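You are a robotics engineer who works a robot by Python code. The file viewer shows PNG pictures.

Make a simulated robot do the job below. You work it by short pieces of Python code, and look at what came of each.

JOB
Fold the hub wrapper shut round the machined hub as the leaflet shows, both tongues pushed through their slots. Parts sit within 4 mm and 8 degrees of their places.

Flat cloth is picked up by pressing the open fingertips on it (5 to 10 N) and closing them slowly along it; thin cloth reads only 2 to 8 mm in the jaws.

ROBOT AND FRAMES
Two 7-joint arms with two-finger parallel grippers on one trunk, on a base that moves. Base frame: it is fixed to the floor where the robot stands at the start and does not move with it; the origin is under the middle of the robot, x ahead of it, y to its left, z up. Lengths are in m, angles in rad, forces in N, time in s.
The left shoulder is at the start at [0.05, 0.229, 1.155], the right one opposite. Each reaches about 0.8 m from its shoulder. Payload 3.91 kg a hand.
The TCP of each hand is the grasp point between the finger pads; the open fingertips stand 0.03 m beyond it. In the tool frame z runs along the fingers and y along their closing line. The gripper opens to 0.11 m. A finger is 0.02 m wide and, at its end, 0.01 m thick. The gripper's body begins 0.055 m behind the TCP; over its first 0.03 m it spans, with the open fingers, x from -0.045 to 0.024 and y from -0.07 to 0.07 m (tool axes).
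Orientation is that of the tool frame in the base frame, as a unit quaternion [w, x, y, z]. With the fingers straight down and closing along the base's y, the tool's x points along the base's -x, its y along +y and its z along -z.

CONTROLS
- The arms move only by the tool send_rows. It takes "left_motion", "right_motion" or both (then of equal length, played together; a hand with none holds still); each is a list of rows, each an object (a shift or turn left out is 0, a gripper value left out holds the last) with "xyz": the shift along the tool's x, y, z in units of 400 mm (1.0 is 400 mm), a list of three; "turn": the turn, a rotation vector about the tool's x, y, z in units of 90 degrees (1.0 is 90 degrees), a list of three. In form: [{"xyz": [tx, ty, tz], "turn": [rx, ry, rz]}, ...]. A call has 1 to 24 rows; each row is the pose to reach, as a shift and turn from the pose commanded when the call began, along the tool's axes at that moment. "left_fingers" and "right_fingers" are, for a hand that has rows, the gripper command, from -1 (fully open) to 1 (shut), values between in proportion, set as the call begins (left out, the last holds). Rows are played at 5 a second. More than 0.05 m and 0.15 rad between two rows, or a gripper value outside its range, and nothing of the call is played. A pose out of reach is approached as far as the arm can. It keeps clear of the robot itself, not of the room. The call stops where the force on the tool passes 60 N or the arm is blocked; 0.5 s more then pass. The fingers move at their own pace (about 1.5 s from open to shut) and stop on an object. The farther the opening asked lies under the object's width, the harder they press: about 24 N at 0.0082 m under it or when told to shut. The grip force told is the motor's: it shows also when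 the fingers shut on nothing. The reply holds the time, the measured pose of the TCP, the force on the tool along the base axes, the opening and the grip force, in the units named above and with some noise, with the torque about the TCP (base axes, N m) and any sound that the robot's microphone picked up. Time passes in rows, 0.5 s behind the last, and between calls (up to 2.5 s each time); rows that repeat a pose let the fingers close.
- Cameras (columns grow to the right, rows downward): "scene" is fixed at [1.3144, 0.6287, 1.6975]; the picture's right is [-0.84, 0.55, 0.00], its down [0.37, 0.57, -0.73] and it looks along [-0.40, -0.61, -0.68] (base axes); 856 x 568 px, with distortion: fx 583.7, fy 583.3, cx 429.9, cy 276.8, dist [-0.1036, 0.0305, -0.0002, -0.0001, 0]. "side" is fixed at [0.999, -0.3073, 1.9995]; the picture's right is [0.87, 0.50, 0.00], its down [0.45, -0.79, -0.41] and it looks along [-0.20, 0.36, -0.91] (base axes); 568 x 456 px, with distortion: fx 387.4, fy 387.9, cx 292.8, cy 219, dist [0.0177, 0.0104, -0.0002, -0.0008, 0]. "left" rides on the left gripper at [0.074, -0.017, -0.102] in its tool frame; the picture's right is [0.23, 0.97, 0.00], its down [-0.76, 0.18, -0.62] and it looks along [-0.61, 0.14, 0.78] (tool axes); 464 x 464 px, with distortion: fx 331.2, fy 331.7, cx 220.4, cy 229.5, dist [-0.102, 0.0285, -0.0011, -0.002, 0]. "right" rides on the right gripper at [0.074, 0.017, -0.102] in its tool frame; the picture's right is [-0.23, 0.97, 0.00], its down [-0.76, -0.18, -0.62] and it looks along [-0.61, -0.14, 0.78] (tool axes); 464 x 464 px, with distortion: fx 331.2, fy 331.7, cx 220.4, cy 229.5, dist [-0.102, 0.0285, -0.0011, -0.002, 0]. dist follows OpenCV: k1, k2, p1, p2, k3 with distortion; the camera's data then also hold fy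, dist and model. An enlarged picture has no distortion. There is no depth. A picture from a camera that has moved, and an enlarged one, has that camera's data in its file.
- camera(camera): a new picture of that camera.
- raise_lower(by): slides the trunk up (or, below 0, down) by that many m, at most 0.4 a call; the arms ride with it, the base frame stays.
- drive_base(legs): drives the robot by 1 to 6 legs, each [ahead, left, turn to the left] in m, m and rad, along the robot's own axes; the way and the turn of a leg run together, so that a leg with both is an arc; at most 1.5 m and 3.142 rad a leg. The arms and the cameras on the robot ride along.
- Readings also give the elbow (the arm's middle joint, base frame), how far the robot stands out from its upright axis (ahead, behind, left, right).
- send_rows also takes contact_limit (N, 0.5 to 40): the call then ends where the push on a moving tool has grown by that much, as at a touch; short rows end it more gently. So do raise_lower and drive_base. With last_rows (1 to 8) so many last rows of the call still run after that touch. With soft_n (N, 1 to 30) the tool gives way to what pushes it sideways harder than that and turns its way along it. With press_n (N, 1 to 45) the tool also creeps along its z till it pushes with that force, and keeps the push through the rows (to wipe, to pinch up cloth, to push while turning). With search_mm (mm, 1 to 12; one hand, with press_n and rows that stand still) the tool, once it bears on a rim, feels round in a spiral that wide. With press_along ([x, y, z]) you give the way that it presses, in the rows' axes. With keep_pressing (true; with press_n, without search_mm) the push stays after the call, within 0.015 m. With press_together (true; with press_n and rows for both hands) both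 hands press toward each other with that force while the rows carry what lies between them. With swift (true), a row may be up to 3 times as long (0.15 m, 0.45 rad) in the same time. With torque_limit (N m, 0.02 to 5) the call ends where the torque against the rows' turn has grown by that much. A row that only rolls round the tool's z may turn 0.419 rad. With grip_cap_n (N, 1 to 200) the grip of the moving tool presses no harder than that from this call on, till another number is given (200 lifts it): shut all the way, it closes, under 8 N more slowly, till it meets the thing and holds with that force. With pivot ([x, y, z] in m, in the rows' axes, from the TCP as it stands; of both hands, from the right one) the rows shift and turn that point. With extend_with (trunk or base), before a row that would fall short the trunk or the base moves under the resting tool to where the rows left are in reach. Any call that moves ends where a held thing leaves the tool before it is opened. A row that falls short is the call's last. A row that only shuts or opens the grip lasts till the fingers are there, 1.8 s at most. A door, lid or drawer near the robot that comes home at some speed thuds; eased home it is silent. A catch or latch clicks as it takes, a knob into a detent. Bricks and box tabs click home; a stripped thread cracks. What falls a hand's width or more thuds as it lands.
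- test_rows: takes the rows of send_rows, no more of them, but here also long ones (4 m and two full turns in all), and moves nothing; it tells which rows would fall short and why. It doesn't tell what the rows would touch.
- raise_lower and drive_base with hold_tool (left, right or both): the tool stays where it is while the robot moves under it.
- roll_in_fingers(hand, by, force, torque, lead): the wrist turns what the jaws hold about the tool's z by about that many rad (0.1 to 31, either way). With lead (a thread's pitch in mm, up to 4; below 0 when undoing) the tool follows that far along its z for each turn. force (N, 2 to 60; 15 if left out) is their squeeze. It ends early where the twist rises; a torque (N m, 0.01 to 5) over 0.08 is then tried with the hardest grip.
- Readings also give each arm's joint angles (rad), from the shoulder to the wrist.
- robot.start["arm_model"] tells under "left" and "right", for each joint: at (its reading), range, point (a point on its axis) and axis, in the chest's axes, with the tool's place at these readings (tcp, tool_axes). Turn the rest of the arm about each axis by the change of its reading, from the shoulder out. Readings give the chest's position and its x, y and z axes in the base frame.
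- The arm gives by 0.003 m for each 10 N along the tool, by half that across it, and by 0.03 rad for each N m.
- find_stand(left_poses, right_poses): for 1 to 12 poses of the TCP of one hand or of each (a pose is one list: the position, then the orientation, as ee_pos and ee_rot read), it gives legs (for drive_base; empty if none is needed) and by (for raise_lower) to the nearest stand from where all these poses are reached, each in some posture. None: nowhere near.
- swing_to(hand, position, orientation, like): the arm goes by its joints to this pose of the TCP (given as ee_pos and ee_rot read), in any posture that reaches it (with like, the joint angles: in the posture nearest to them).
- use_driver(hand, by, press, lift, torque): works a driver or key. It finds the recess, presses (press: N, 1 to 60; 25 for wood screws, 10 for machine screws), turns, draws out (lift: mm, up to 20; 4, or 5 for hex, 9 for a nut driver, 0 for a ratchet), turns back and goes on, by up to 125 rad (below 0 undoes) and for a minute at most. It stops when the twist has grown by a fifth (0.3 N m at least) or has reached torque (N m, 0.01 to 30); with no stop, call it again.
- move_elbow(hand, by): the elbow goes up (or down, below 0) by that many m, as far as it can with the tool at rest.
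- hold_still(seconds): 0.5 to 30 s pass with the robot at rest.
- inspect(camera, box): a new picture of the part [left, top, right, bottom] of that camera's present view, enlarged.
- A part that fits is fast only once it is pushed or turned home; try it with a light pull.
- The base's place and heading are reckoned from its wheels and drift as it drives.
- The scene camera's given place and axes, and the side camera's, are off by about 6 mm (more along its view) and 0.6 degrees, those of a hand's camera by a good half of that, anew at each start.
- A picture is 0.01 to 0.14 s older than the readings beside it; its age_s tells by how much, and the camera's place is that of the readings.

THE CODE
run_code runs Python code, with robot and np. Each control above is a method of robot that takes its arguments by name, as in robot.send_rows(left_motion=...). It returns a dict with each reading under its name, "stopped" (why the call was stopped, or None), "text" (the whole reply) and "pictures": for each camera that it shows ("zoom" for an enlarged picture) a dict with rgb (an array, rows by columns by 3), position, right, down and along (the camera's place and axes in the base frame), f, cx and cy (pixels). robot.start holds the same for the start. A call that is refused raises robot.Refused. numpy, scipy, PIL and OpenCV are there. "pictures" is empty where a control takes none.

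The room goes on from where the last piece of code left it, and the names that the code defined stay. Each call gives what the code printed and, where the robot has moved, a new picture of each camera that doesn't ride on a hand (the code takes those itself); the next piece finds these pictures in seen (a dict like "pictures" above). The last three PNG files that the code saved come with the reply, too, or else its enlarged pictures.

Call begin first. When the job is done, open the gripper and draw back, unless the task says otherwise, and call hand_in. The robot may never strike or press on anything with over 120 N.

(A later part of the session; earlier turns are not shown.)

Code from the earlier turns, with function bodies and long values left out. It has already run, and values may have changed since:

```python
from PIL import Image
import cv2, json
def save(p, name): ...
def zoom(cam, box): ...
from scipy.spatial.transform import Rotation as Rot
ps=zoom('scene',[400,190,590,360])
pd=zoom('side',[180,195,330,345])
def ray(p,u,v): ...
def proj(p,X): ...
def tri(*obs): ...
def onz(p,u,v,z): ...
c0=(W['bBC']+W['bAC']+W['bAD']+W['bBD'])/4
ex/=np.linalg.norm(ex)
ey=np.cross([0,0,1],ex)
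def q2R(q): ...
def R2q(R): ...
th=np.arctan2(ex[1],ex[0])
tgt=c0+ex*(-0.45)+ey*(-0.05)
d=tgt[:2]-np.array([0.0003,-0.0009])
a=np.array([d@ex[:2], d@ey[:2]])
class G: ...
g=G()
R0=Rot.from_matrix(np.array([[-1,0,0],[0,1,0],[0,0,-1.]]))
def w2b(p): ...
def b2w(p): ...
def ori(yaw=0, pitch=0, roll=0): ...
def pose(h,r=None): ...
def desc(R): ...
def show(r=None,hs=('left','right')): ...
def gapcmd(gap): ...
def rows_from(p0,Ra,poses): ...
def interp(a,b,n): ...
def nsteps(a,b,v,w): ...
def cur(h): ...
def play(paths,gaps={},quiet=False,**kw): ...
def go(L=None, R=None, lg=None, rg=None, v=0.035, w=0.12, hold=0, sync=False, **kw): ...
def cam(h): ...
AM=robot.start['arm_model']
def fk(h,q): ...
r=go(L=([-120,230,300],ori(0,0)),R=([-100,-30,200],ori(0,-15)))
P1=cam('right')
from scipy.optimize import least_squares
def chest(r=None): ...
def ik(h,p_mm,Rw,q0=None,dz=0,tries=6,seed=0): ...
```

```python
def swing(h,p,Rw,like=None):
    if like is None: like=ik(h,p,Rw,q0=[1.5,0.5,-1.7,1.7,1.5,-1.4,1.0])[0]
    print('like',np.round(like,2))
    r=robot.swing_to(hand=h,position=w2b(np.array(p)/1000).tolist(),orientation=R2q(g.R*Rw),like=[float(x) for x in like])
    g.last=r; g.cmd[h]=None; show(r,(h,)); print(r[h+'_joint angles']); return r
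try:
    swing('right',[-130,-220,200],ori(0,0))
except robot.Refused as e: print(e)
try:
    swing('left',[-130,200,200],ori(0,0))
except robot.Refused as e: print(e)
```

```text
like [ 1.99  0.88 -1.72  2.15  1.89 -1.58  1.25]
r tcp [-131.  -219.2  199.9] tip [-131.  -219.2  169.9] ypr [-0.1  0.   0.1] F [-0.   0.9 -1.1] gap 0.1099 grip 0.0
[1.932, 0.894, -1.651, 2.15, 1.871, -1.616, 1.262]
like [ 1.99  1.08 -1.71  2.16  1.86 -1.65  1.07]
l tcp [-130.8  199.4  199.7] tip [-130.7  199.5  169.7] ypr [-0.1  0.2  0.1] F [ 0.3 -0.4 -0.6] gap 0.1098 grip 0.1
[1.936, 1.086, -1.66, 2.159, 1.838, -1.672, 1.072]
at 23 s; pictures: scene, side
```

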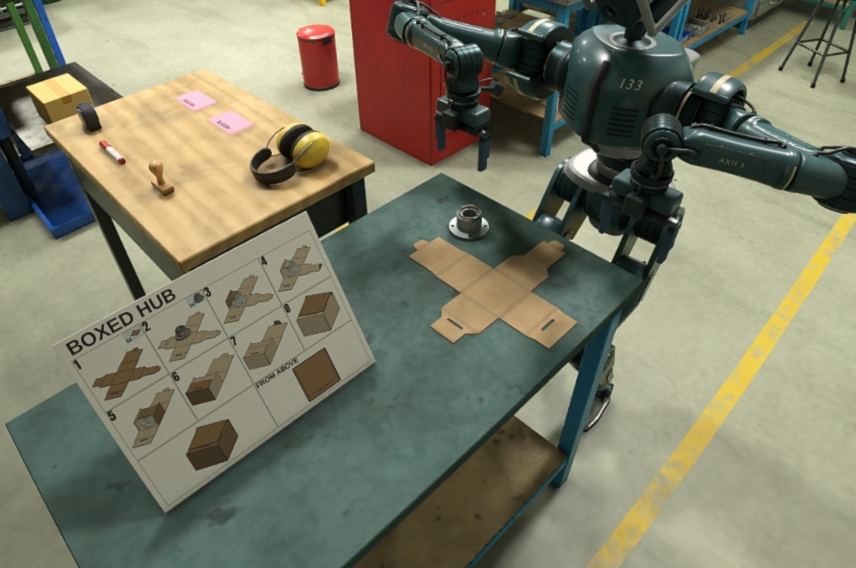

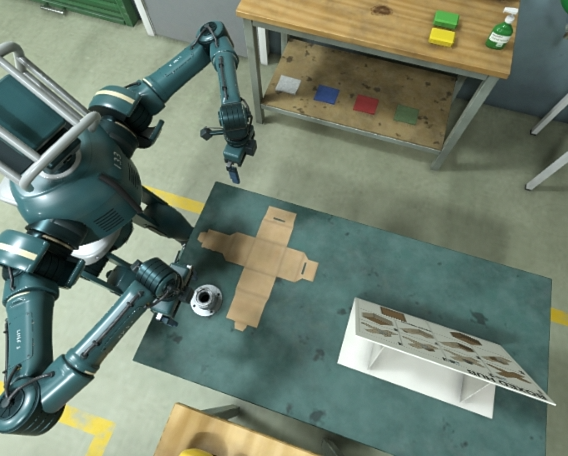

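```python
def snap(h,box=None):
    r=robot.camera(camera=h) if box is None else robot.inspect(camera=h,box=box)
    p=dict(r['pictures'][h if box is None else 'zoom']); p['cam']=h
    if h in('left','right'):
        p['ee']=(np.array(g.last[h+'_ee_pos']),q2R(g.last[h+'_ee_rot']))
    return p
def tile(ps,name,cols=2,scale=1):
    ims=[np.asarray(p['rgb'] if isinstance(p,dict) else p).astype(np.uint8) for p in ps]
    H=max(i.shape[0] for i in ims); Wd=max(i.shape[1] for i in ims); rows=(len(ims)+cols-1)//cols
    out=np.zeros((H*rows,Wd*cols,3),np.uint8)
    for k,i in enumerate(ims): out[k//cols*H:k//cols*H+i.shape[0],k%cols*Wd:k%cols*Wd+i.shape[1]]=i
    if scale!=1: out=cv2.resize(out,None,fx=scale,fy=scale,interpolation=cv2.INTER_CUBIC)
    Image.fromarray(out).save(name)
cal={'right':[],'left':[]}
for p,o in [([-60,-150,150],ori(0,0)),([20,-60,170],ori(0,0)),([-20,-10,160],ori(60,0)),([-60,-20,160],ori(90,0)),([-80,-120,150],ori(-50,0)),([-40,-100,130],ori(20,-20))]:
    r=go(R=(p,o),hold=3,sync=True)
    cal['right'].append(snap('right'))
tile(cal['right'],'a.png',3)
print(robot.camera(camera='right').keys())
```

```text
r tcp [ -59.5 -151.9  150.2] tip [ -59.5 -151.9  120.2] ypr [-0.1  0.   0.1] F [0.3 0.  0.2] gap 0.1099 grip 0.2
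  >> right joints allow a turn about the tool's z of: [1.745, -4.189]
r tcp [ 18.6 -59.9 168.1] tip [ 18.7 -60.1 138.1] ypr [-0.1  0.1 -0.4] F [ 0.9  0.2 -0.2] gap 0.1099 grip 0.1
  >> right joints allow a turn about the tool's z of: [1.92, -4.014]
r tcp [-19.5  -8.9 161.8] tip [-19.5  -8.9 131.8] ypr [60.1  0.1  0.1] F [ 0.2 -0.2 -0.1] gap 0.1099 grip 0.0
  >> right joints allow a turn about the tool's z of: [2.793, -3.142]
r tcp [-59.8 -20.6 159.7] tip [-59.9 -20.5 129.7] ypr [90.2  0.1  0.1] F [-0.3  0.1  0.2] gap 0.1099 grip 0.1
  >> right joints allow a turn about the tool's z of: [3.665, -2.793]
r tcp [ -79.3 -119.6  150.1] tip [ -79.2 -119.5  120.1] ypr [-50.2  -0.    0.1] F [ 0.1  0.1 -0.1] gap 0.1099 grip 0.1
  >> right joints allow a turn about the tool's z of: [1.222, -5.236]
r tcp [ -40.9 -100.2  129.5] tip [ -50.7 -103.8  101.4] ypr [ 19.9 -20.4  -0.2] F [ 0.  -0.4  0. ] gap 0.1099 grip 0.1
  >> right joints allow a turn about the tool's z of: [2.618, -3.665]
dict_keys(['stopped', 'text', 'taken', 'pictures'])
at 38 s; pictures: scene, side, a.png
```

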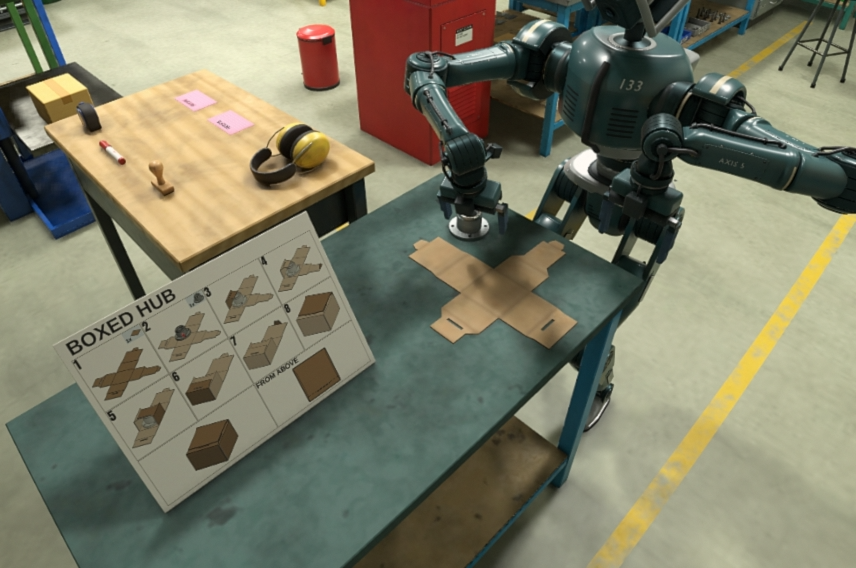

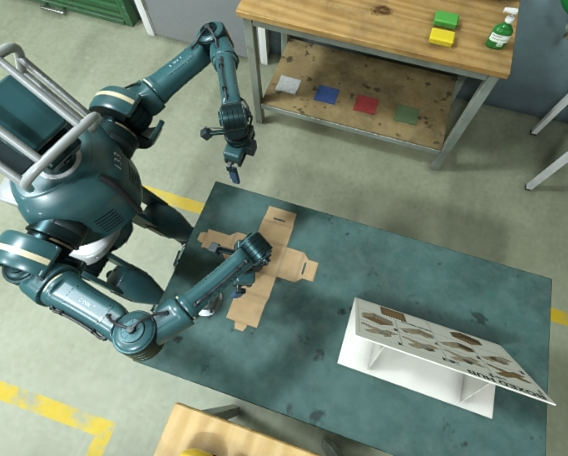

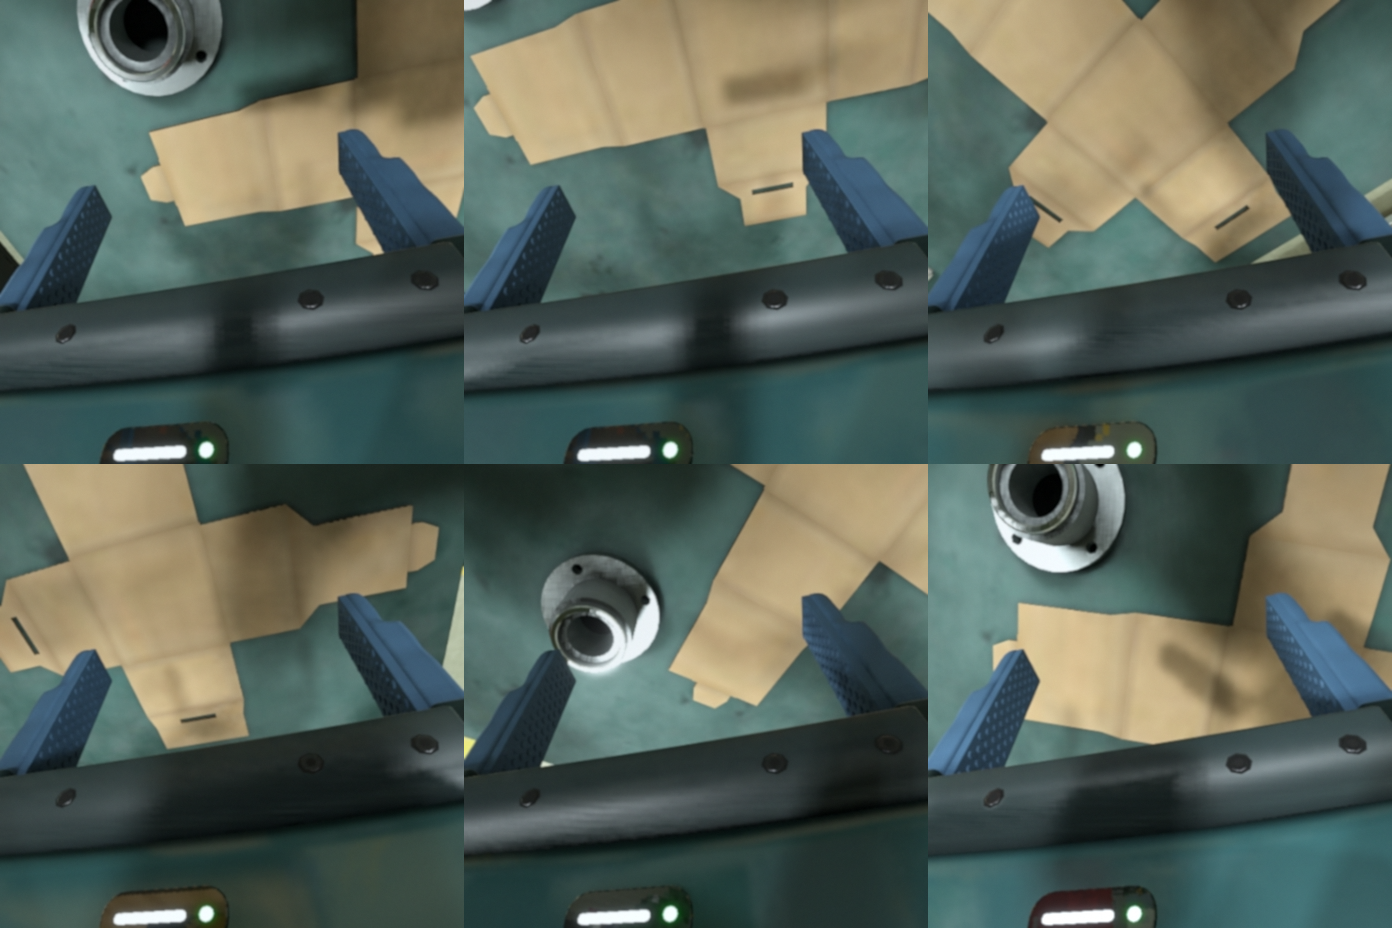

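```python
_show=show
def show(r=None,hs=('left','right')):
    r=r or g.last
    for h in hs:
        p,R=pose(h,r); F=r.get(h+'_mean force',r[h+'_force'])
        print(h[0],'tcp',np.round(p*1000,1),'tip',np.round((p+R.apply([0,0,.03]))*1000,1),'ypr',desc(R),'F',np.round(g.R.inv().apply(F),1),'gap',r[h+'_finger_gap'],'grip',r[h+'_grip_force'])
    extra=[l for l in r['text'].split('\n') if not any(l.startswith(s) for s in ('time_s','left_','right_','trunk travel','robot x','stands','chest','stops so','left joints allow','right joints allow'))]
    if extra: print('  >>',' | '.join(extra))
r=go(R=([30,-215,80],ori(0,-10)),hold=3,sync=True)
cal['right'].append(snap('right')); zt=snap('right',[120,0,340,200]); 
r=go(R=([-100,-300,170],ori(0,0)),hold=1,sync=True)
for p,o in [([-100,30,160],ori(0,0)),([20,60,170],ori(0,0)),([-20,10,160],ori(-60,0)),([-60,20,160],ori(-90,0)),([-80,60,150],ori(50,0)),([10,130,100],ori(-20,-20)),([-160,10,80],ori(0,-10))]:
    r=go(L=(p,o),hold=3,sync=True)
    cal['left'].append(snap('left'))
    if p[1]==130: zs=snap('left',[100,0,340,220])
zb=snap('left',[100,0,340,220])
tile(cal['left'],'a.png',4); tile([zt,zs,zb],'b.png',3)
```

```text
r tcp [  29.5 -213.9   79.6] tip [  24.5 -213.8   50. ] ypr [-0.  -9.6  0.2] F [ 0.1 -0.  -0.4] gap 0.1099 grip 0.2
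r tcp [ -98.6 -300.1  169.7] tip [ -98.7 -300.1  139.7] ypr [ 0.1 -0.2  0. ] F [0.4 0.5 0.2] gap 0.1099 grip 0.1
l tcp [-99.3  32.  160.2] tip [-99.4  32.  130.2] ypr [-0.2 -0.2 -0.1] F [ 0.1 -0.2  0.2] gap 0.1098 grip 0.1
l tcp [ 21.   58.5 169.9] tip [ 20.8  58.4 139.9] ypr [ 0.4 -0.4 -0.1] F [ 0.6 -0.1  0.2] gap 0.1098 grip 0.1
l tcp [-20.5  11.  160.9] tip [-20.3  10.9 130.9] ypr [-59.7   0.3   0.2] F [-0.  -0.3 -0.1] gap 0.1098 grip 0.1
l tcp [-60.3  21.6 159.4] tip [-60.4  21.9 129.4] ypr [-90.1  -0.6  -0. ] F [-0.2 -0.1 -0.1] gap 0.1098 grip 0.0
l tcp [-79.4  57.4 149.5] tip [-79.2  57.2 119.5] ypr [49.7 -0.1 -0.5] F [ 0.1  0.  -0.4] gap 0.1098 grip 0.0
l tcp [  7.5 129.6  99.7] tip [ -2.3 133.   71.5] ypr [-20.  -20.2  -0.3] F [0.3 0.  0.1] gap 0.1098 grip 0.0
l tcp [-159.1   10.3   80.7] tip [-164.3   10.2   51.2] ypr [  0.3 -10.   -0.1] F [-0.7 -0.2  0.3] gap 0.1098 grip 0.0
at 59 s; pictures: scene, side, a.png, b.png
```

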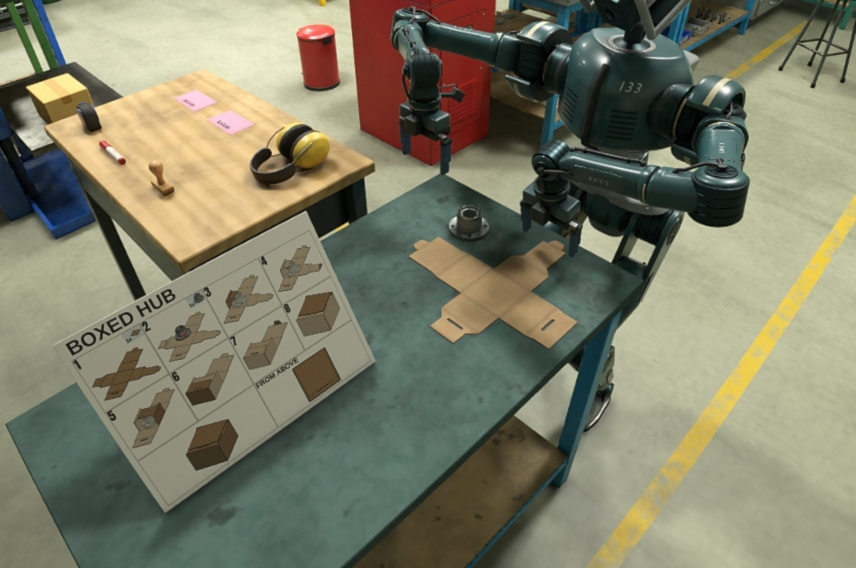

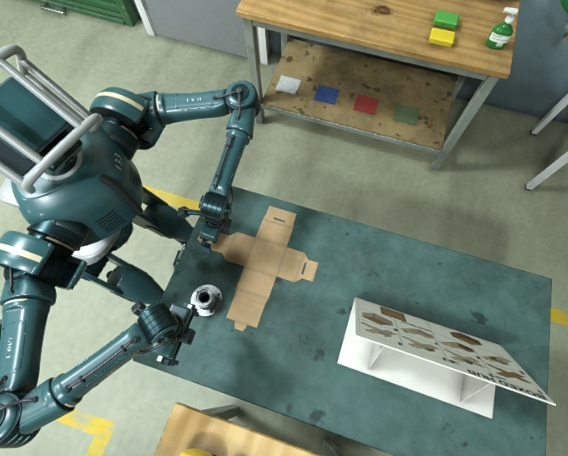

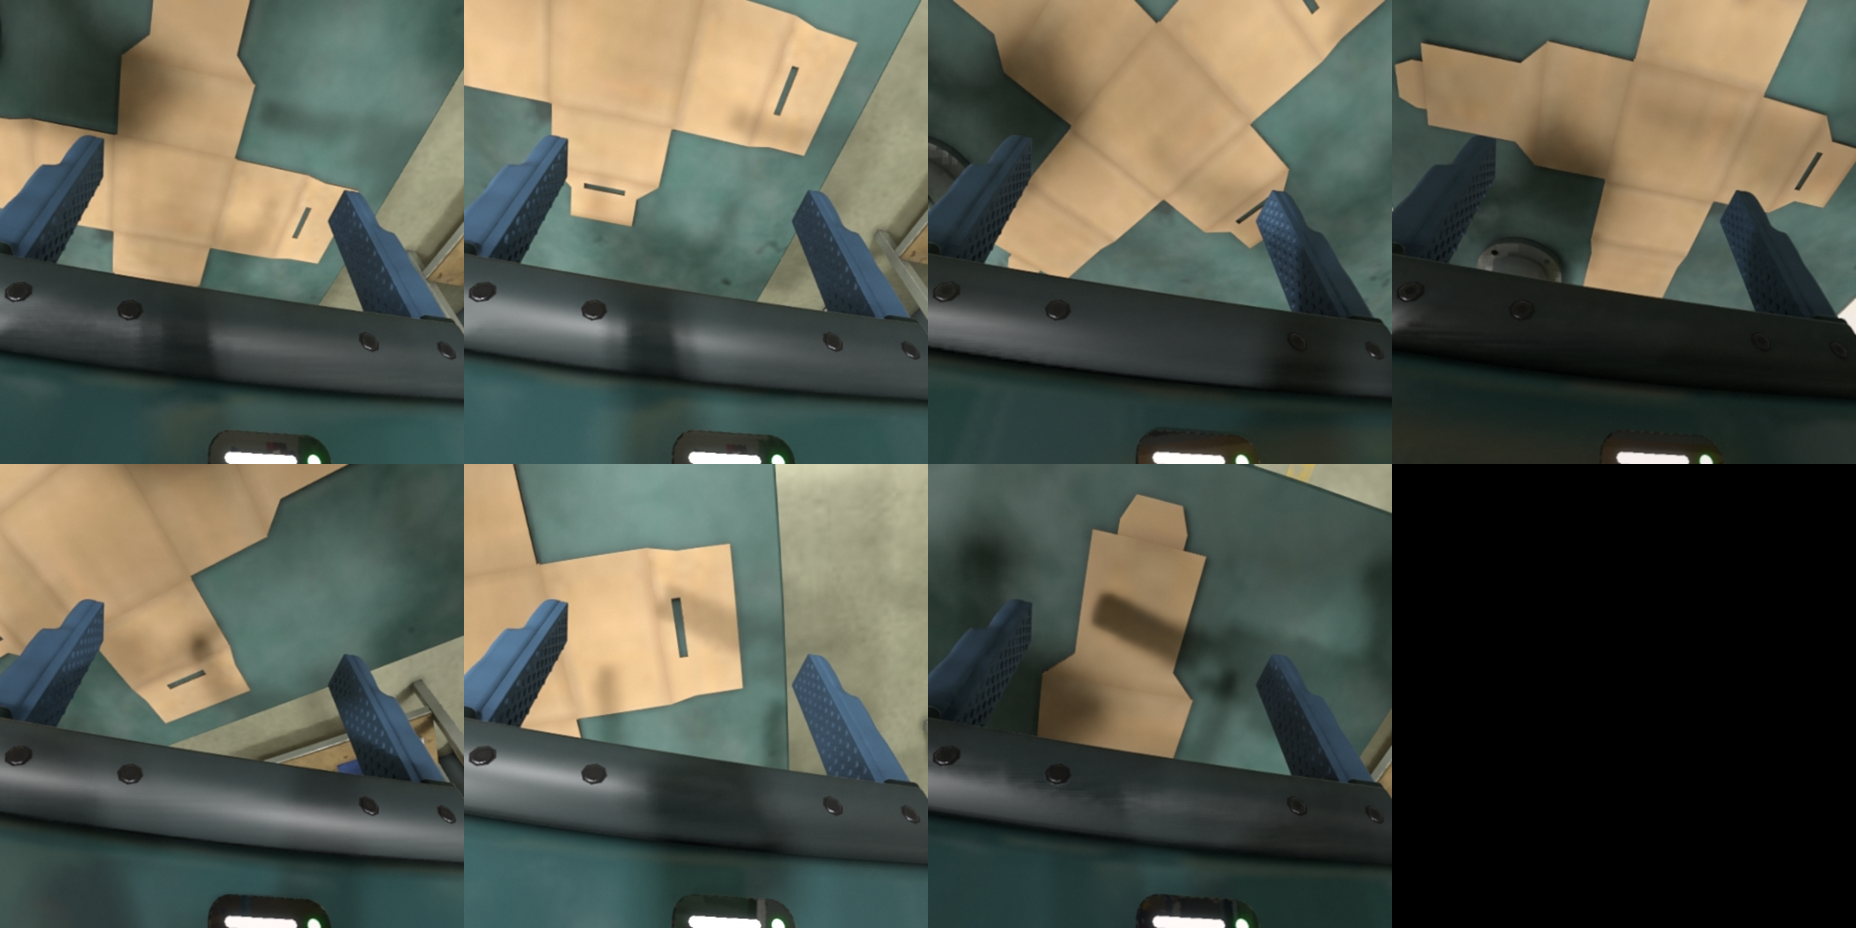

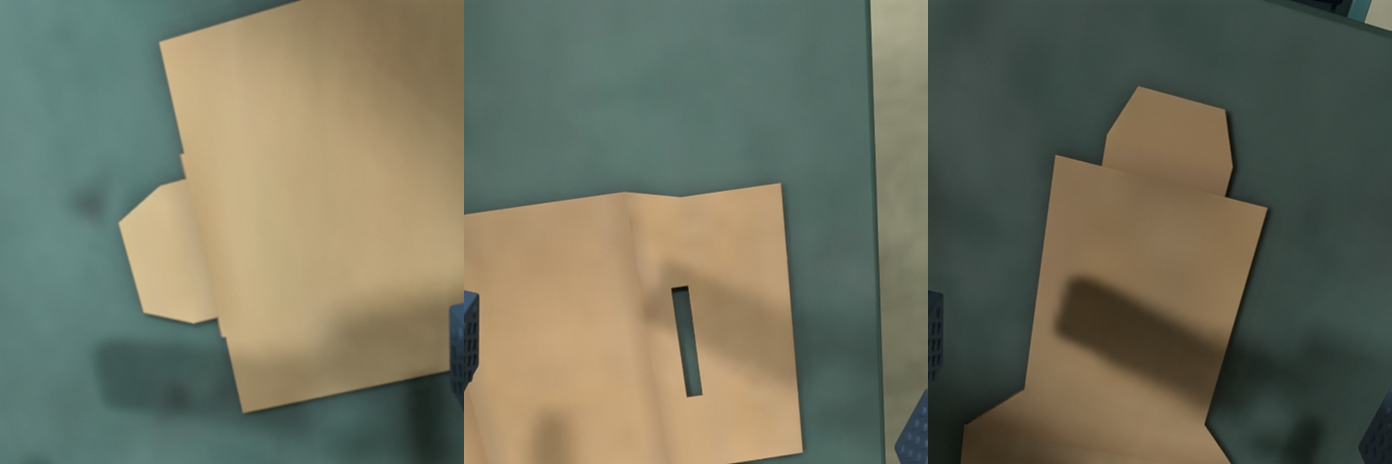

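```python
from scipy.ndimage import map_coordinates, gaussian_filter
shape0=dict(bx=52,by=50.3,xA=110.5,xAn=127.5,wAB=31,xAe=161,xs1=120.5,xs2=127,ws=19,xB=113.3,xBn=131.5,xBe=203,wt=18,tl1=9,tl2=21,wt2=12.5,
 yC=115,yCn=131,wCD=47,yCe=167.4,ys1=127,ys2=133.5,yD=121.5,yDn=137,yDe=209.6,yDt=230.6)
def outline(s):
    s=type('o',(),s); E=[]
    def chain(pts): 
        for a,b in zip(pts[:-1],pts[1:]): E.append((a,b))
    # counter-clockwise: inside on the left
    chain([(s.bx,-s.by),(s.xA,-s.by),(s.xAn,-s.wAB),(s.xAe,-s.wAB),(s.xAe,s.wAB),(s.xAn,s.wAB),(s.xA,s.by),(s.bx,s.by),
      (s.bx,s.yC),(s.wCD,s.yCn),(s.wCD,s.yCe),(-s.wCD,s.yCe),(-s.wCD,s.yCn),(-s.bx,s.yC),(-s.bx,s.by),
      (-s.xB,s.by),(-s.xBn,s.wAB),(-s.xBe,s.wAB),(-s.xBe,s.wt),(-s.xBe-s.tl1,s.wt),(-s.xBe-s.tl2,s.wt2),(-s.xBe-s.tl2,-s.wt2),(-s.xBe-s.tl1,-s.wt),(-s.xBe,-s.wt),(-s.xBe,-s.wAB),(-s.xBn,-s.wAB),(-s.xB,-s.by),(-s.bx,-s.by),
      (-s.bx,-s.yD),(-s.wCD,-s.yDn),(-s.wCD,-s.yDe),(-s.wt-6,-s.yDe)])
    chain([(-s.wt,-s.yDe-1),(-s.wt,-s.yDt+s.tl2-s.tl1),(-s.wt2,-s.yDt),(s.wt2,-s.yDt),(s.wt,-s.yDt+s.tl2-s.tl1),(s.wt,-s.yDe-1)])
    chain([(s.wt+6,-s.yDe),(s.wCD,-s.yDe),(s.wCD,-s.yDn),(s.bx,-s.yD),(s.bx,-s.by)])
    chain([(s.xs1,-s.ws),(s.xs1,s.ws),(s.xs2,s.ws),(s.xs2,-s.ws),(s.xs1,-s.ws)])
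    chain([(-s.ws,s.ys1),(-s.ws,s.ys2),(s.ws,s.ys2),(s.ws,s.ys1),(-s.ws,s.ys1)])
    return np.array(E,float)
g.corr={k:np.zeros(6) for k in('left','right','scene','side')}
def camW(p,corr=None):
    # returns camera position (mm, W frame) and axes (columns right, down, along)
    c=g.corr[p['cam']] if corr is None else corr
    M=np.stack([p['right'],p['down'],p['along']],1); M=Rot.from_matrix(M).as_matrix(); pos=np.array(p['position'],float)
    pos=pos+M@c[:3]/1000; M=M@Rot.from_rotvec(c[3:]/1000).as_matrix()
    return b2w(pos)*1000, g.R.inv().as_matrix()@M
def prj(p,X,corr=None):
    o,M=camW(p,corr); c=(np.atleast_2d(X)-o)@M
    x=c[:,0]/c[:,2]; y=c[:,1]/c[:,2]
    if p.get('dist') is not None:
        k1,k2,p1,p2,k3=p['dist']; r2=x*x+y*y; k=1+k1*r2+k2*r2*r2
        x,y=x*k+2*p1*x*y+p2*(r2+2*x*x), y*k+p1*(r2+2*y*y)+2*p2*x*y
    return np.stack([p['f']*x+p['cx'],p.get('fy',p['f'])*y+p['cy']],1)
def rayW(p,u,v):
    fy=p.get('fy',p['f'])
    if p.get('dist') is not None:
        K=np.array([[p['f'],0,p['cx']],[0,fy,p['cy']],[0,0,1.]])
        x,y=cv2.undistortPoints(np.array([[[u,v]]],float),K,np.array(p['dist'],float))[0,0]
    else: x=(u-p['cx'])/p['f']; y=(v-p['cy'])/fy
    o,M=camW(p); d=M@np.array([x,y,1]); return o,d/np.linalg.norm(d)
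def triW(*obs):
    A=np.zeros((3,3));b=np.zeros(3);rs=[]
    for p,u,v in obs:
        o,d=rayW(p,u,v);M=np.eye(3)-np.outer(d,d);A+=M;b+=M@o;rs.append((o,M))
    X=np.linalg.solve(A,b)
    return np.round(X,1),[round(float(np.linalg.norm(M@(X-o))),1) for o,M in rs]
def onp(p,u,v,ax,val):
    o,d=rayW(p,u,v); return np.round(o+d*(val-o[ax])/d[ax],1)
def place(xy,wp):
    c,s=np.cos(wp[3]/1000),np.sin(wp[3]/1000)
    return np.stack([wp[0]+c*xy[:,0]-s*xy[:,1],wp[1]+s*xy[:,0]+c*xy[:,1],np.full(len(xy),wp[2])],1)
def find_edges(p,E,wp,rad,sel=None):
    im=np.asarray(p['rgb']).astype(float); sig=gaussian_filter(im[...,0]-0.5*im[...,1]-0.5*im[...,2]+0.15*im[...,0],0.7)
    tan=gaussian_filter((im[...,0]-im[...,1])/(im.sum(2)+10),1.0); blue=gaussian_filter((im[...,2]-im[...,1])/(im.sum(2)+10),1.0)
    out=[]; ts=np.arange(-rad,rad+.01,.25)
    for i,(a,b) in enumerate(E):
        if sel is not None and i not in sel: continue
        L=np.linalg.norm(b-a); n=max(1,int(L/7))
        for t in (np.arange(n)+.5)/n:
            m=a+(b-a)*t; d=(b-a)/L; nn=np.array([d[1],-d[0]])
            u=prj(p,place(np.array([m,m+d,m+nn]),wp)); tg=u[1]-u[0]; tg/=np.linalg.norm(tg); no=np.array([tg[1],-tg[0]])
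            if no@(u[2]-u[0])<0: no=-no
            if not(rad+4<u[0,0]<im.shape[1]-rad-4 and rad+4<u[0,1]<im.shape[0]-rad-4): continue
            if p['cam'] in('left','right') and p.get('dist') is not None and u[0,1]>245: continue
            q=u[0]+ts[:,None]*no; v=map_coordinates(sig,[q[:,1],q[:,0]],order=1); gr=-np.gradient(v); gr=gaussian_filter(gr,2); k=np.argmax(gr)
            if k<2 or k>len(ts)-3 or gr[k]<1.2: continue
            e=q[k]; qi=e-3*no; qo=e+2.5*no
            f=lambda A,x: map_coordinates(A,[[x[1]],[x[0]]],order=1)[0]
            if f(tan,qi)<0.04 or f(blue,qo)>0.02: continue
            out.append((i,t,*e,*no))
    return np.array(out).reshape(-1,6)
ps['cam']='scene'; pd['cam']='side'
pics=cal['right']+cal['left']+[zt,zs,zb,ps,pd]
keys=list(shape0); x=np.r_[[shape0[k] for k in keys],0,0,3,0,np.zeros(24)]
cams=['left','right','scene','side']; nk=len(keys)
def unpack(x): return dict(zip(keys,x[:nk])),x[nk:nk+4],{c:x[nk+4+6*i:nk+10+6*i] for i,c in enumerate(cams)}
x0=x.copy()
for it,rad in enumerate([14,10,6,4,3]):
    s,wp,g.corr=unpack(x); E=outline(s)
    obs=[find_edges(p,E,wp,rad) for p in pics]
    def res(x):
        s,wp,cr=unpack(x); E=outline(s); out=[]
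        for p,o in zip(pics,obs):
            if len(o)==0: continue
            e=E[o[:,0].astype(int)]; m=e[:,0]+(e[:,1]-e[:,0])*o[:,1:2]
            u=prj(p,place(m,wp),cr[p['cam']]); out.append(((u-o[:,2:4])*o[:,4:6]).sum(1))
        out.append((x[:nk]-x0[:nk])*(3 if it<2 else .3)); out.append(x[nk+4:]*np.r_[[.4]*3,[.25]*3,[.4]*3,[.25]*3,[.1]*12])
        return np.concatenate(out)
    sol=least_squares(res,x,loss='soft_l1',f_scale=.7,max_nfev=15); x=sol.x
    print(rad,[len(o) for o in obs],np.median(np.abs(sol.fun)))
s,wp,g.corr=unpack(x); g.s=s; print({k:round(float(v),1) for k,v in s.items()}); print(wp); print(g.corr)
def draw(p,segs,col=(255,0,0),im=None):
    im=np.asarray(p['rgb']).astype(np.uint8).copy() if im is None else im
    for a,b in segs:
        u=prj(p,np.linspace(a,b,5)); cv2.polylines(im,[np.round(np.clip(u,-3000,3000)*8).astype(np.int32)],False,col,1,cv2.LINE_AA,3)
    return im
E=outline(s); segs=[place(e,wp) for e in E]
tile([draw(p,segs) for p in [pics[i] for i in (0,2,3,4,5,7,9,10,11,14,15,16)]],'a.png',4)
```

```text
14 [18, 10, 29, 43, 14, 20, 9, 72, 92, 96, 114, 59, 54, 40, 16, 18, 6, 213, 26] 0.24835344745846988
10 [18, 8, 30, 46, 16, 20, 9, 77, 101, 97, 116, 62, 56, 39, 16, 38, 34, 215, 28] 0.24446560003030657
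6 [19, 9, 31, 46, 16, 21, 9, 76, 102, 98, 119, 62, 56, 39, 16, 39, 35, 215, 27] 0.23113801233171005
4 [20, 10, 29, 47, 15, 20, 9, 75, 101, 96, 119, 59, 55, 39, 18, 39, 36, 213, 29] 0.2384874836513854
3 [20, 10, 26, 48, 15, 20, 10, 75, 101, 95, 119, 33, 55, 39, 17, 39, 36, 213, 29] 0.2519464930811361
{'bx': 51.6, 'by': 49.5, 'xA': 110.2, 'xAn': 128.3, 'wAB': 31.1, 'xAe': 161.7, 'xs1': 120.9, 'xs2': 126.1, 'ws': 19.2, 'xB': 113.5, 'xBn': 131.5, 'xBe': 202.8, 'wt': 18.1, 'tl1': 8.7, 'tl2': 20.9, 'wt2': 11.8, 'yC': 116.2, 'yCn': 134.2, 'wCD': 47.5, 'yCe': 167.6, 'ys1': 127.0, 'ys2': 132.5, 'yD': 121.0, 'yDn': 138.0, 'yDe': 209.2, 'yDt': 230.0}
[-1.0607  1.465   5.547   6.4233]
{'left': array([-3.7403, -3.121 , -2.8802, -7.1903, -0.5538, -3.3825]), 'right': array([ 3.4254,  3.6753,  0.5536, 10.7114, -2.7003, -2.3203]), 'scene': array([ 2.0531,  2.6215,  6.4113,  2.5187, -1.6686,  1.0326]), 'side': array([ 0.3452, -2.5475, -0.9178,  0.3656, -0.8318, -6.2098])}
at 59 s; pictures: a.png
```

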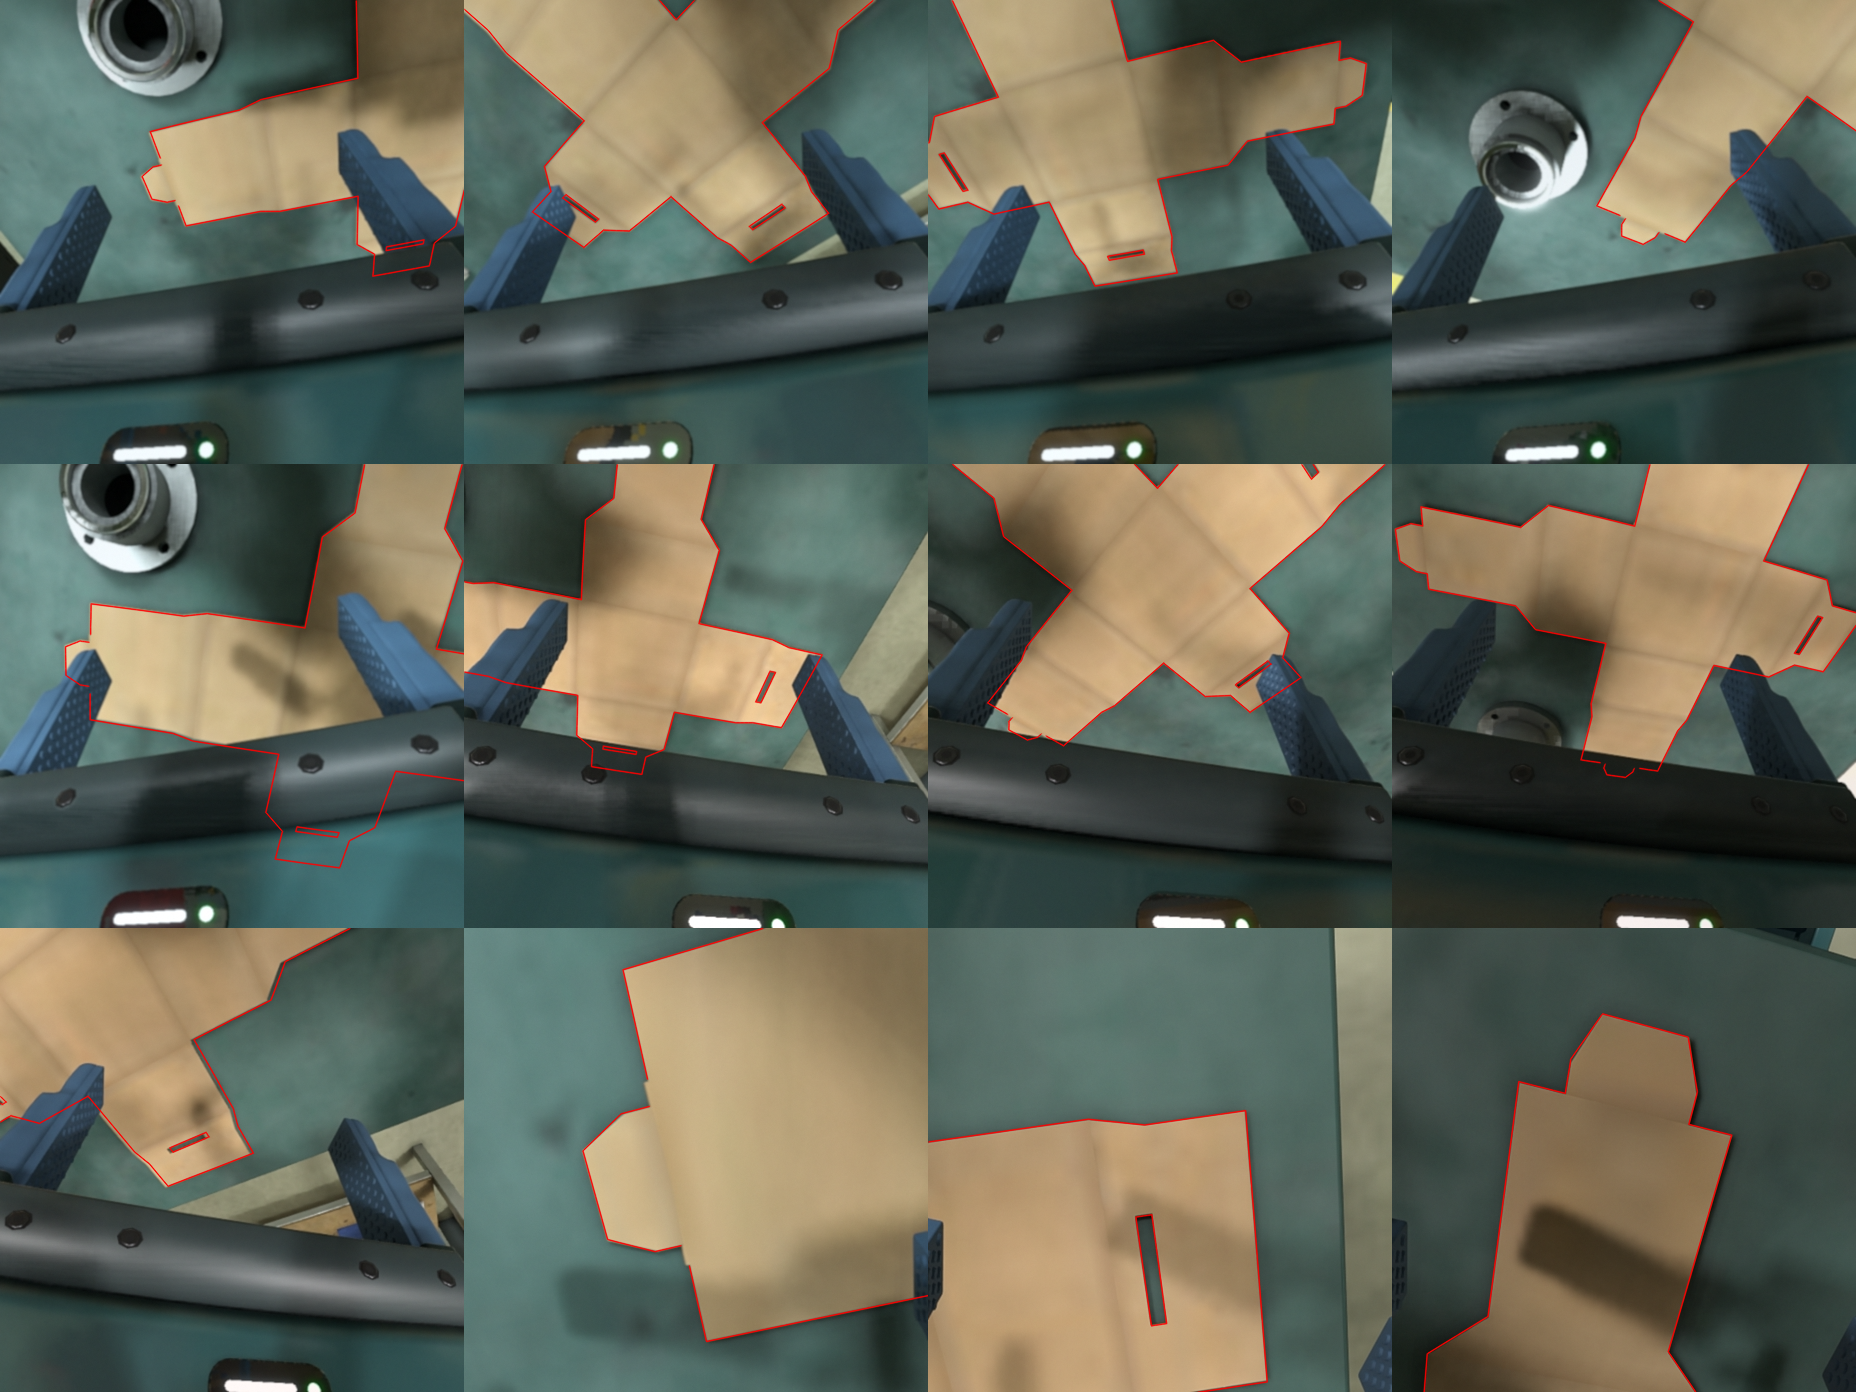

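```python
import inspect as _i
def find_edges(p,E,wp,rad,sel=None):
    im=np.asarray(p['rgb']).astype(float); sig=gaussian_filter(im[...,0]-0.5*im[...,1]-0.5*im[...,2]+0.15*im[...,0],0.7)
    tan=gaussian_filter((im[...,0]-im[...,1])/(im.sum(2)+10),1.0); blue=gaussian_filter((im[...,2]-im[...,1])/(im.sum(2)+10),1.0)
    out=[]; ts=np.arange(-rad,rad+.01,.25)
    for i,(a,b) in enumerate(E):
        if sel is not None and i not in sel: continue
        L=np.linalg.norm(b-a); n=max(1,int(L/7))
        for t in (np.arange(n)+.5)/n:
            m=a+(b-a)*t; d=(b-a)/L; nn=np.array([d[1],-d[0]])
            u=prj(p,place(np.array([m,m+d,m+nn]),wp)); tg=u[1]-u[0]; tg/=np.linalg.norm(tg); no=np.array([tg[1],-tg[0]])
            if no@(u[2]-u[0])<0: no=-no
            if not(rad+4<u[0,0]<im.shape[1]-rad-4 and rad+4<u[0,1]<im.shape[0]-rad-4): continue
            if p['cam'] in('left','right') and p.get('dist') is not None and u[0,1]>245: continue
            q=u[0]+ts[:,None]*no; v=map_coordinates(sig,[q[:,1],q[:,0]],order=1); gr=-np.gradient(v); gr=gaussian_filter(gr,2); k=np.argmax(gr)
            if k<2 or k>len(ts)-3 or gr[k]<1.2: continue
            e=q[k]; qi=e-3*no; qo=e+2.5*no
            f=lambda A,x: map_coordinates(A,[[x[1]],[x[0]]],order=1)[0]
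            if f(tan,qi)<0.015 or f(blue,qo)>0.02: continue
            out.append((i,t,*e,*no))
    return np.array(out).reshape(-1,6)
for rad in [5,4]:
    s,wp,g.corr=unpack(x); E=outline(s); obs=[find_edges(p,E,wp,rad) for p in pics]
    sol=least_squares(res,x,loss='soft_l1',f_scale=.7,max_nfev=15); x=sol.x
    print(rad,[len(o) for o in obs],np.median(np.abs(sol.fun)))
s,wp,g.corr=unpack(x); g.s=s; print({k:round(float(v),1) for k,v in s.items()}); print(wp); print(g.corr)
# re-seat W on the wrapper
g.o=w2b([wp[0]/1000,wp[1]/1000,0]); g.R=g.R*Rot.from_euler('z',wp[3]/1000); g.cmd={'left':None,'right':None}; ztop=wp[2]
def touch(h,xy,z_from=50,z_to=25,Rw=None,lim=3):
    k='L' if h=='left' else 'R'
    go(**{k:([*xy,z_from],Rw or ori(0,0))},sync=True,quiet=True,hold=1)
    r=go(**{k:([*xy,z_to],None)},v=0.0012,contact_limit=lim)
    r2=robot.hold_still(seconds=0.6); g.last=r2; show(r2,(h,))
    go(**{k:([*xy,z_from+10],Rw or ori(0,0))},sync=True,quiet=True)
go(L=([-120,110,80],ori(0,0)),lg=0.0,hold=6,quiet=True)
touch('left',[-120,110],44,28)
touch('left',[0,90],46,30)
go(L=([-120,200,150],ori(0,0)),quiet=True)
```

```text
5 [68, 100, 112, 108, 60, 56, 26, 75, 101, 97, 119, 63, 55, 39, 26, 39, 36, 213, 213] 0.235528976868671
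4 [68, 101, 110, 108, 61, 57, 26, 76, 101, 96, 119, 59, 55, 40, 26, 39, 36, 213, 213] 0.2503210338733715
{'bx': 51.7, 'by': 49.6, 'xA': 110.1, 'xAn': 128.3, 'wAB': 31.1, 'xAe': 161.8, 'xs1': 120.9, 'xs2': 126.2, 'ws': 19.2, 'xB': 113.6, 'xBn': 131.7, 'xBe': 203.0, 'wt': 18.1, 'tl1': 8.6, 'tl2': 20.9, 'wt2': 11.8, 'yC': 116.2, 'yCn': 134.4, 'wCD': 47.6, 'yCe': 167.9, 'ys1': 127.2, 'ys2': 132.8, 'yD': 121.4, 'yDn': 139.1, 'yDe': 209.7, 'yDt': 230.6}
[-0.8657  1.3723  7.1724  4.3609]
{'left': array([ -2.9204,  -2.7953,  -4.5874, -10.1558,  -3.2702,  -2.4295]), 'right': array([ 2.1244,  3.8886, -0.9133,  8.5956,  0.1509,  1.585 ]), 'scene': array([ 1.2255,  0.7913,  3.1771,  2.2092, -1.2871,  2.8815]), 'side': array([ 1.1002, -8.4641, -2.5254, -4.3424, -1.1042, -4.0755])}
l tcp [-120.4  110.7   34.6] tip [-120.4  110.9    4.6] ypr [-0.2  0.   0.2] F [-0.4  0.5  0.4] gap 0.0001 grip 17.0
  >> stopped in row 12 (left hand): the force on the tool changed by as much as was asked; the commanded pose now lies on the row's line, as far along as the tool got
l tcp [-120.4  110.7   34.6] tip [-120.4  110.9    4.6] ypr [-0.2  0.   0.2] F [-0.2 -0.3  0.4] gap 0.0001 grip 17.6
l tcp [ 1.9 90.7 37. ] tip [ 1.9 90.5  7. ] ypr [-0.1 -0.  -0.5] F [0.2 0.1 0.6] gap 0.0001 grip 17.3
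  >> stopped in row 11 (left hand): the force on the tool changed by as much as was asked; the commanded pose now lies on the row's line, as far along as the tool got
l tcp [ 1.9 90.7 37. ] tip [ 1.9 90.5  7. ] ypr [-0.1 -0.  -0.5] F [-0.3  0.1  0.3] gap 0.0001 grip 17.0
at 73 s; pictures: scene, side
```

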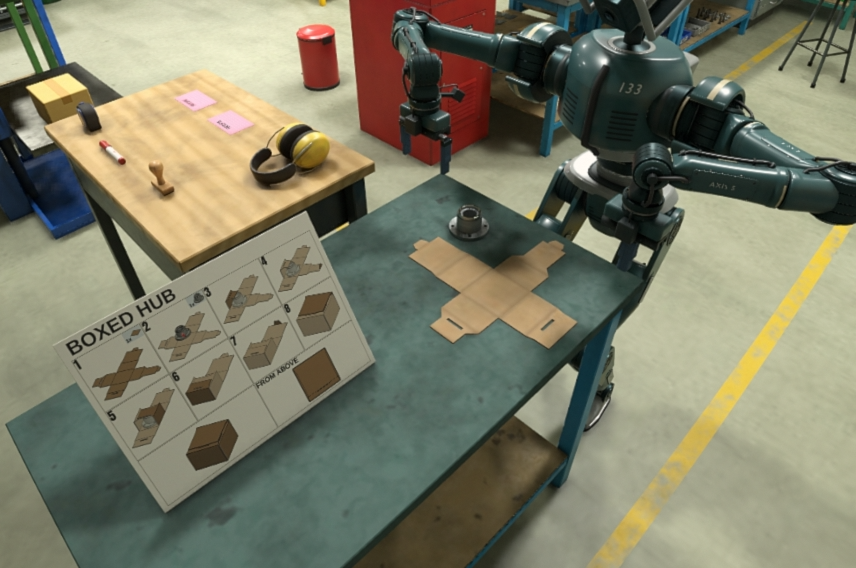

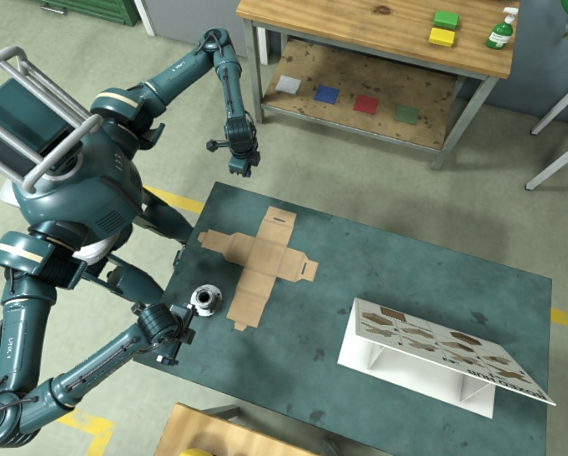

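```python
g.o=g.o+[0,0,0.0045]; g.cmd={'left':None,'right':None}
r=go(R=([-85,-180,130],ori(0,-10)),hold=3,sync=True); h1=snap('right',[90,0,330,240])
r=go(R=([-115,-150,130],ori(90,-10)),hold=3,sync=True); h2=snap('right',[90,0,330,240])
def circ(c,rad,z,n=36):
    t=np.linspace(0,2*np.pi,n+1); P=np.stack([c[0]+rad*np.cos(t),c[1]+rad*np.sin(t),np.full(n+1,z)],1); return list(zip(P[:-1],P[1:]))
tile([h1,h2],'a.png',2,2)
```

```text
r tcp [ -85.7 -179.   131.2] tip [ -90.9 -179.   101.7] ypr [ -0.2 -10.   -0.1] F [ 0.1  0.4 -0. ] gap 0.1099 grip 0.0
r tcp [-114.7 -150.8  130.3] tip [-114.8 -156.1  100.8] ypr [ 90.2 -10.1   0.1] F [ 0.2 -0.  -0.3] gap 0.1099 grip 0.1
at 78 s; pictures: scene, side, a.png
```

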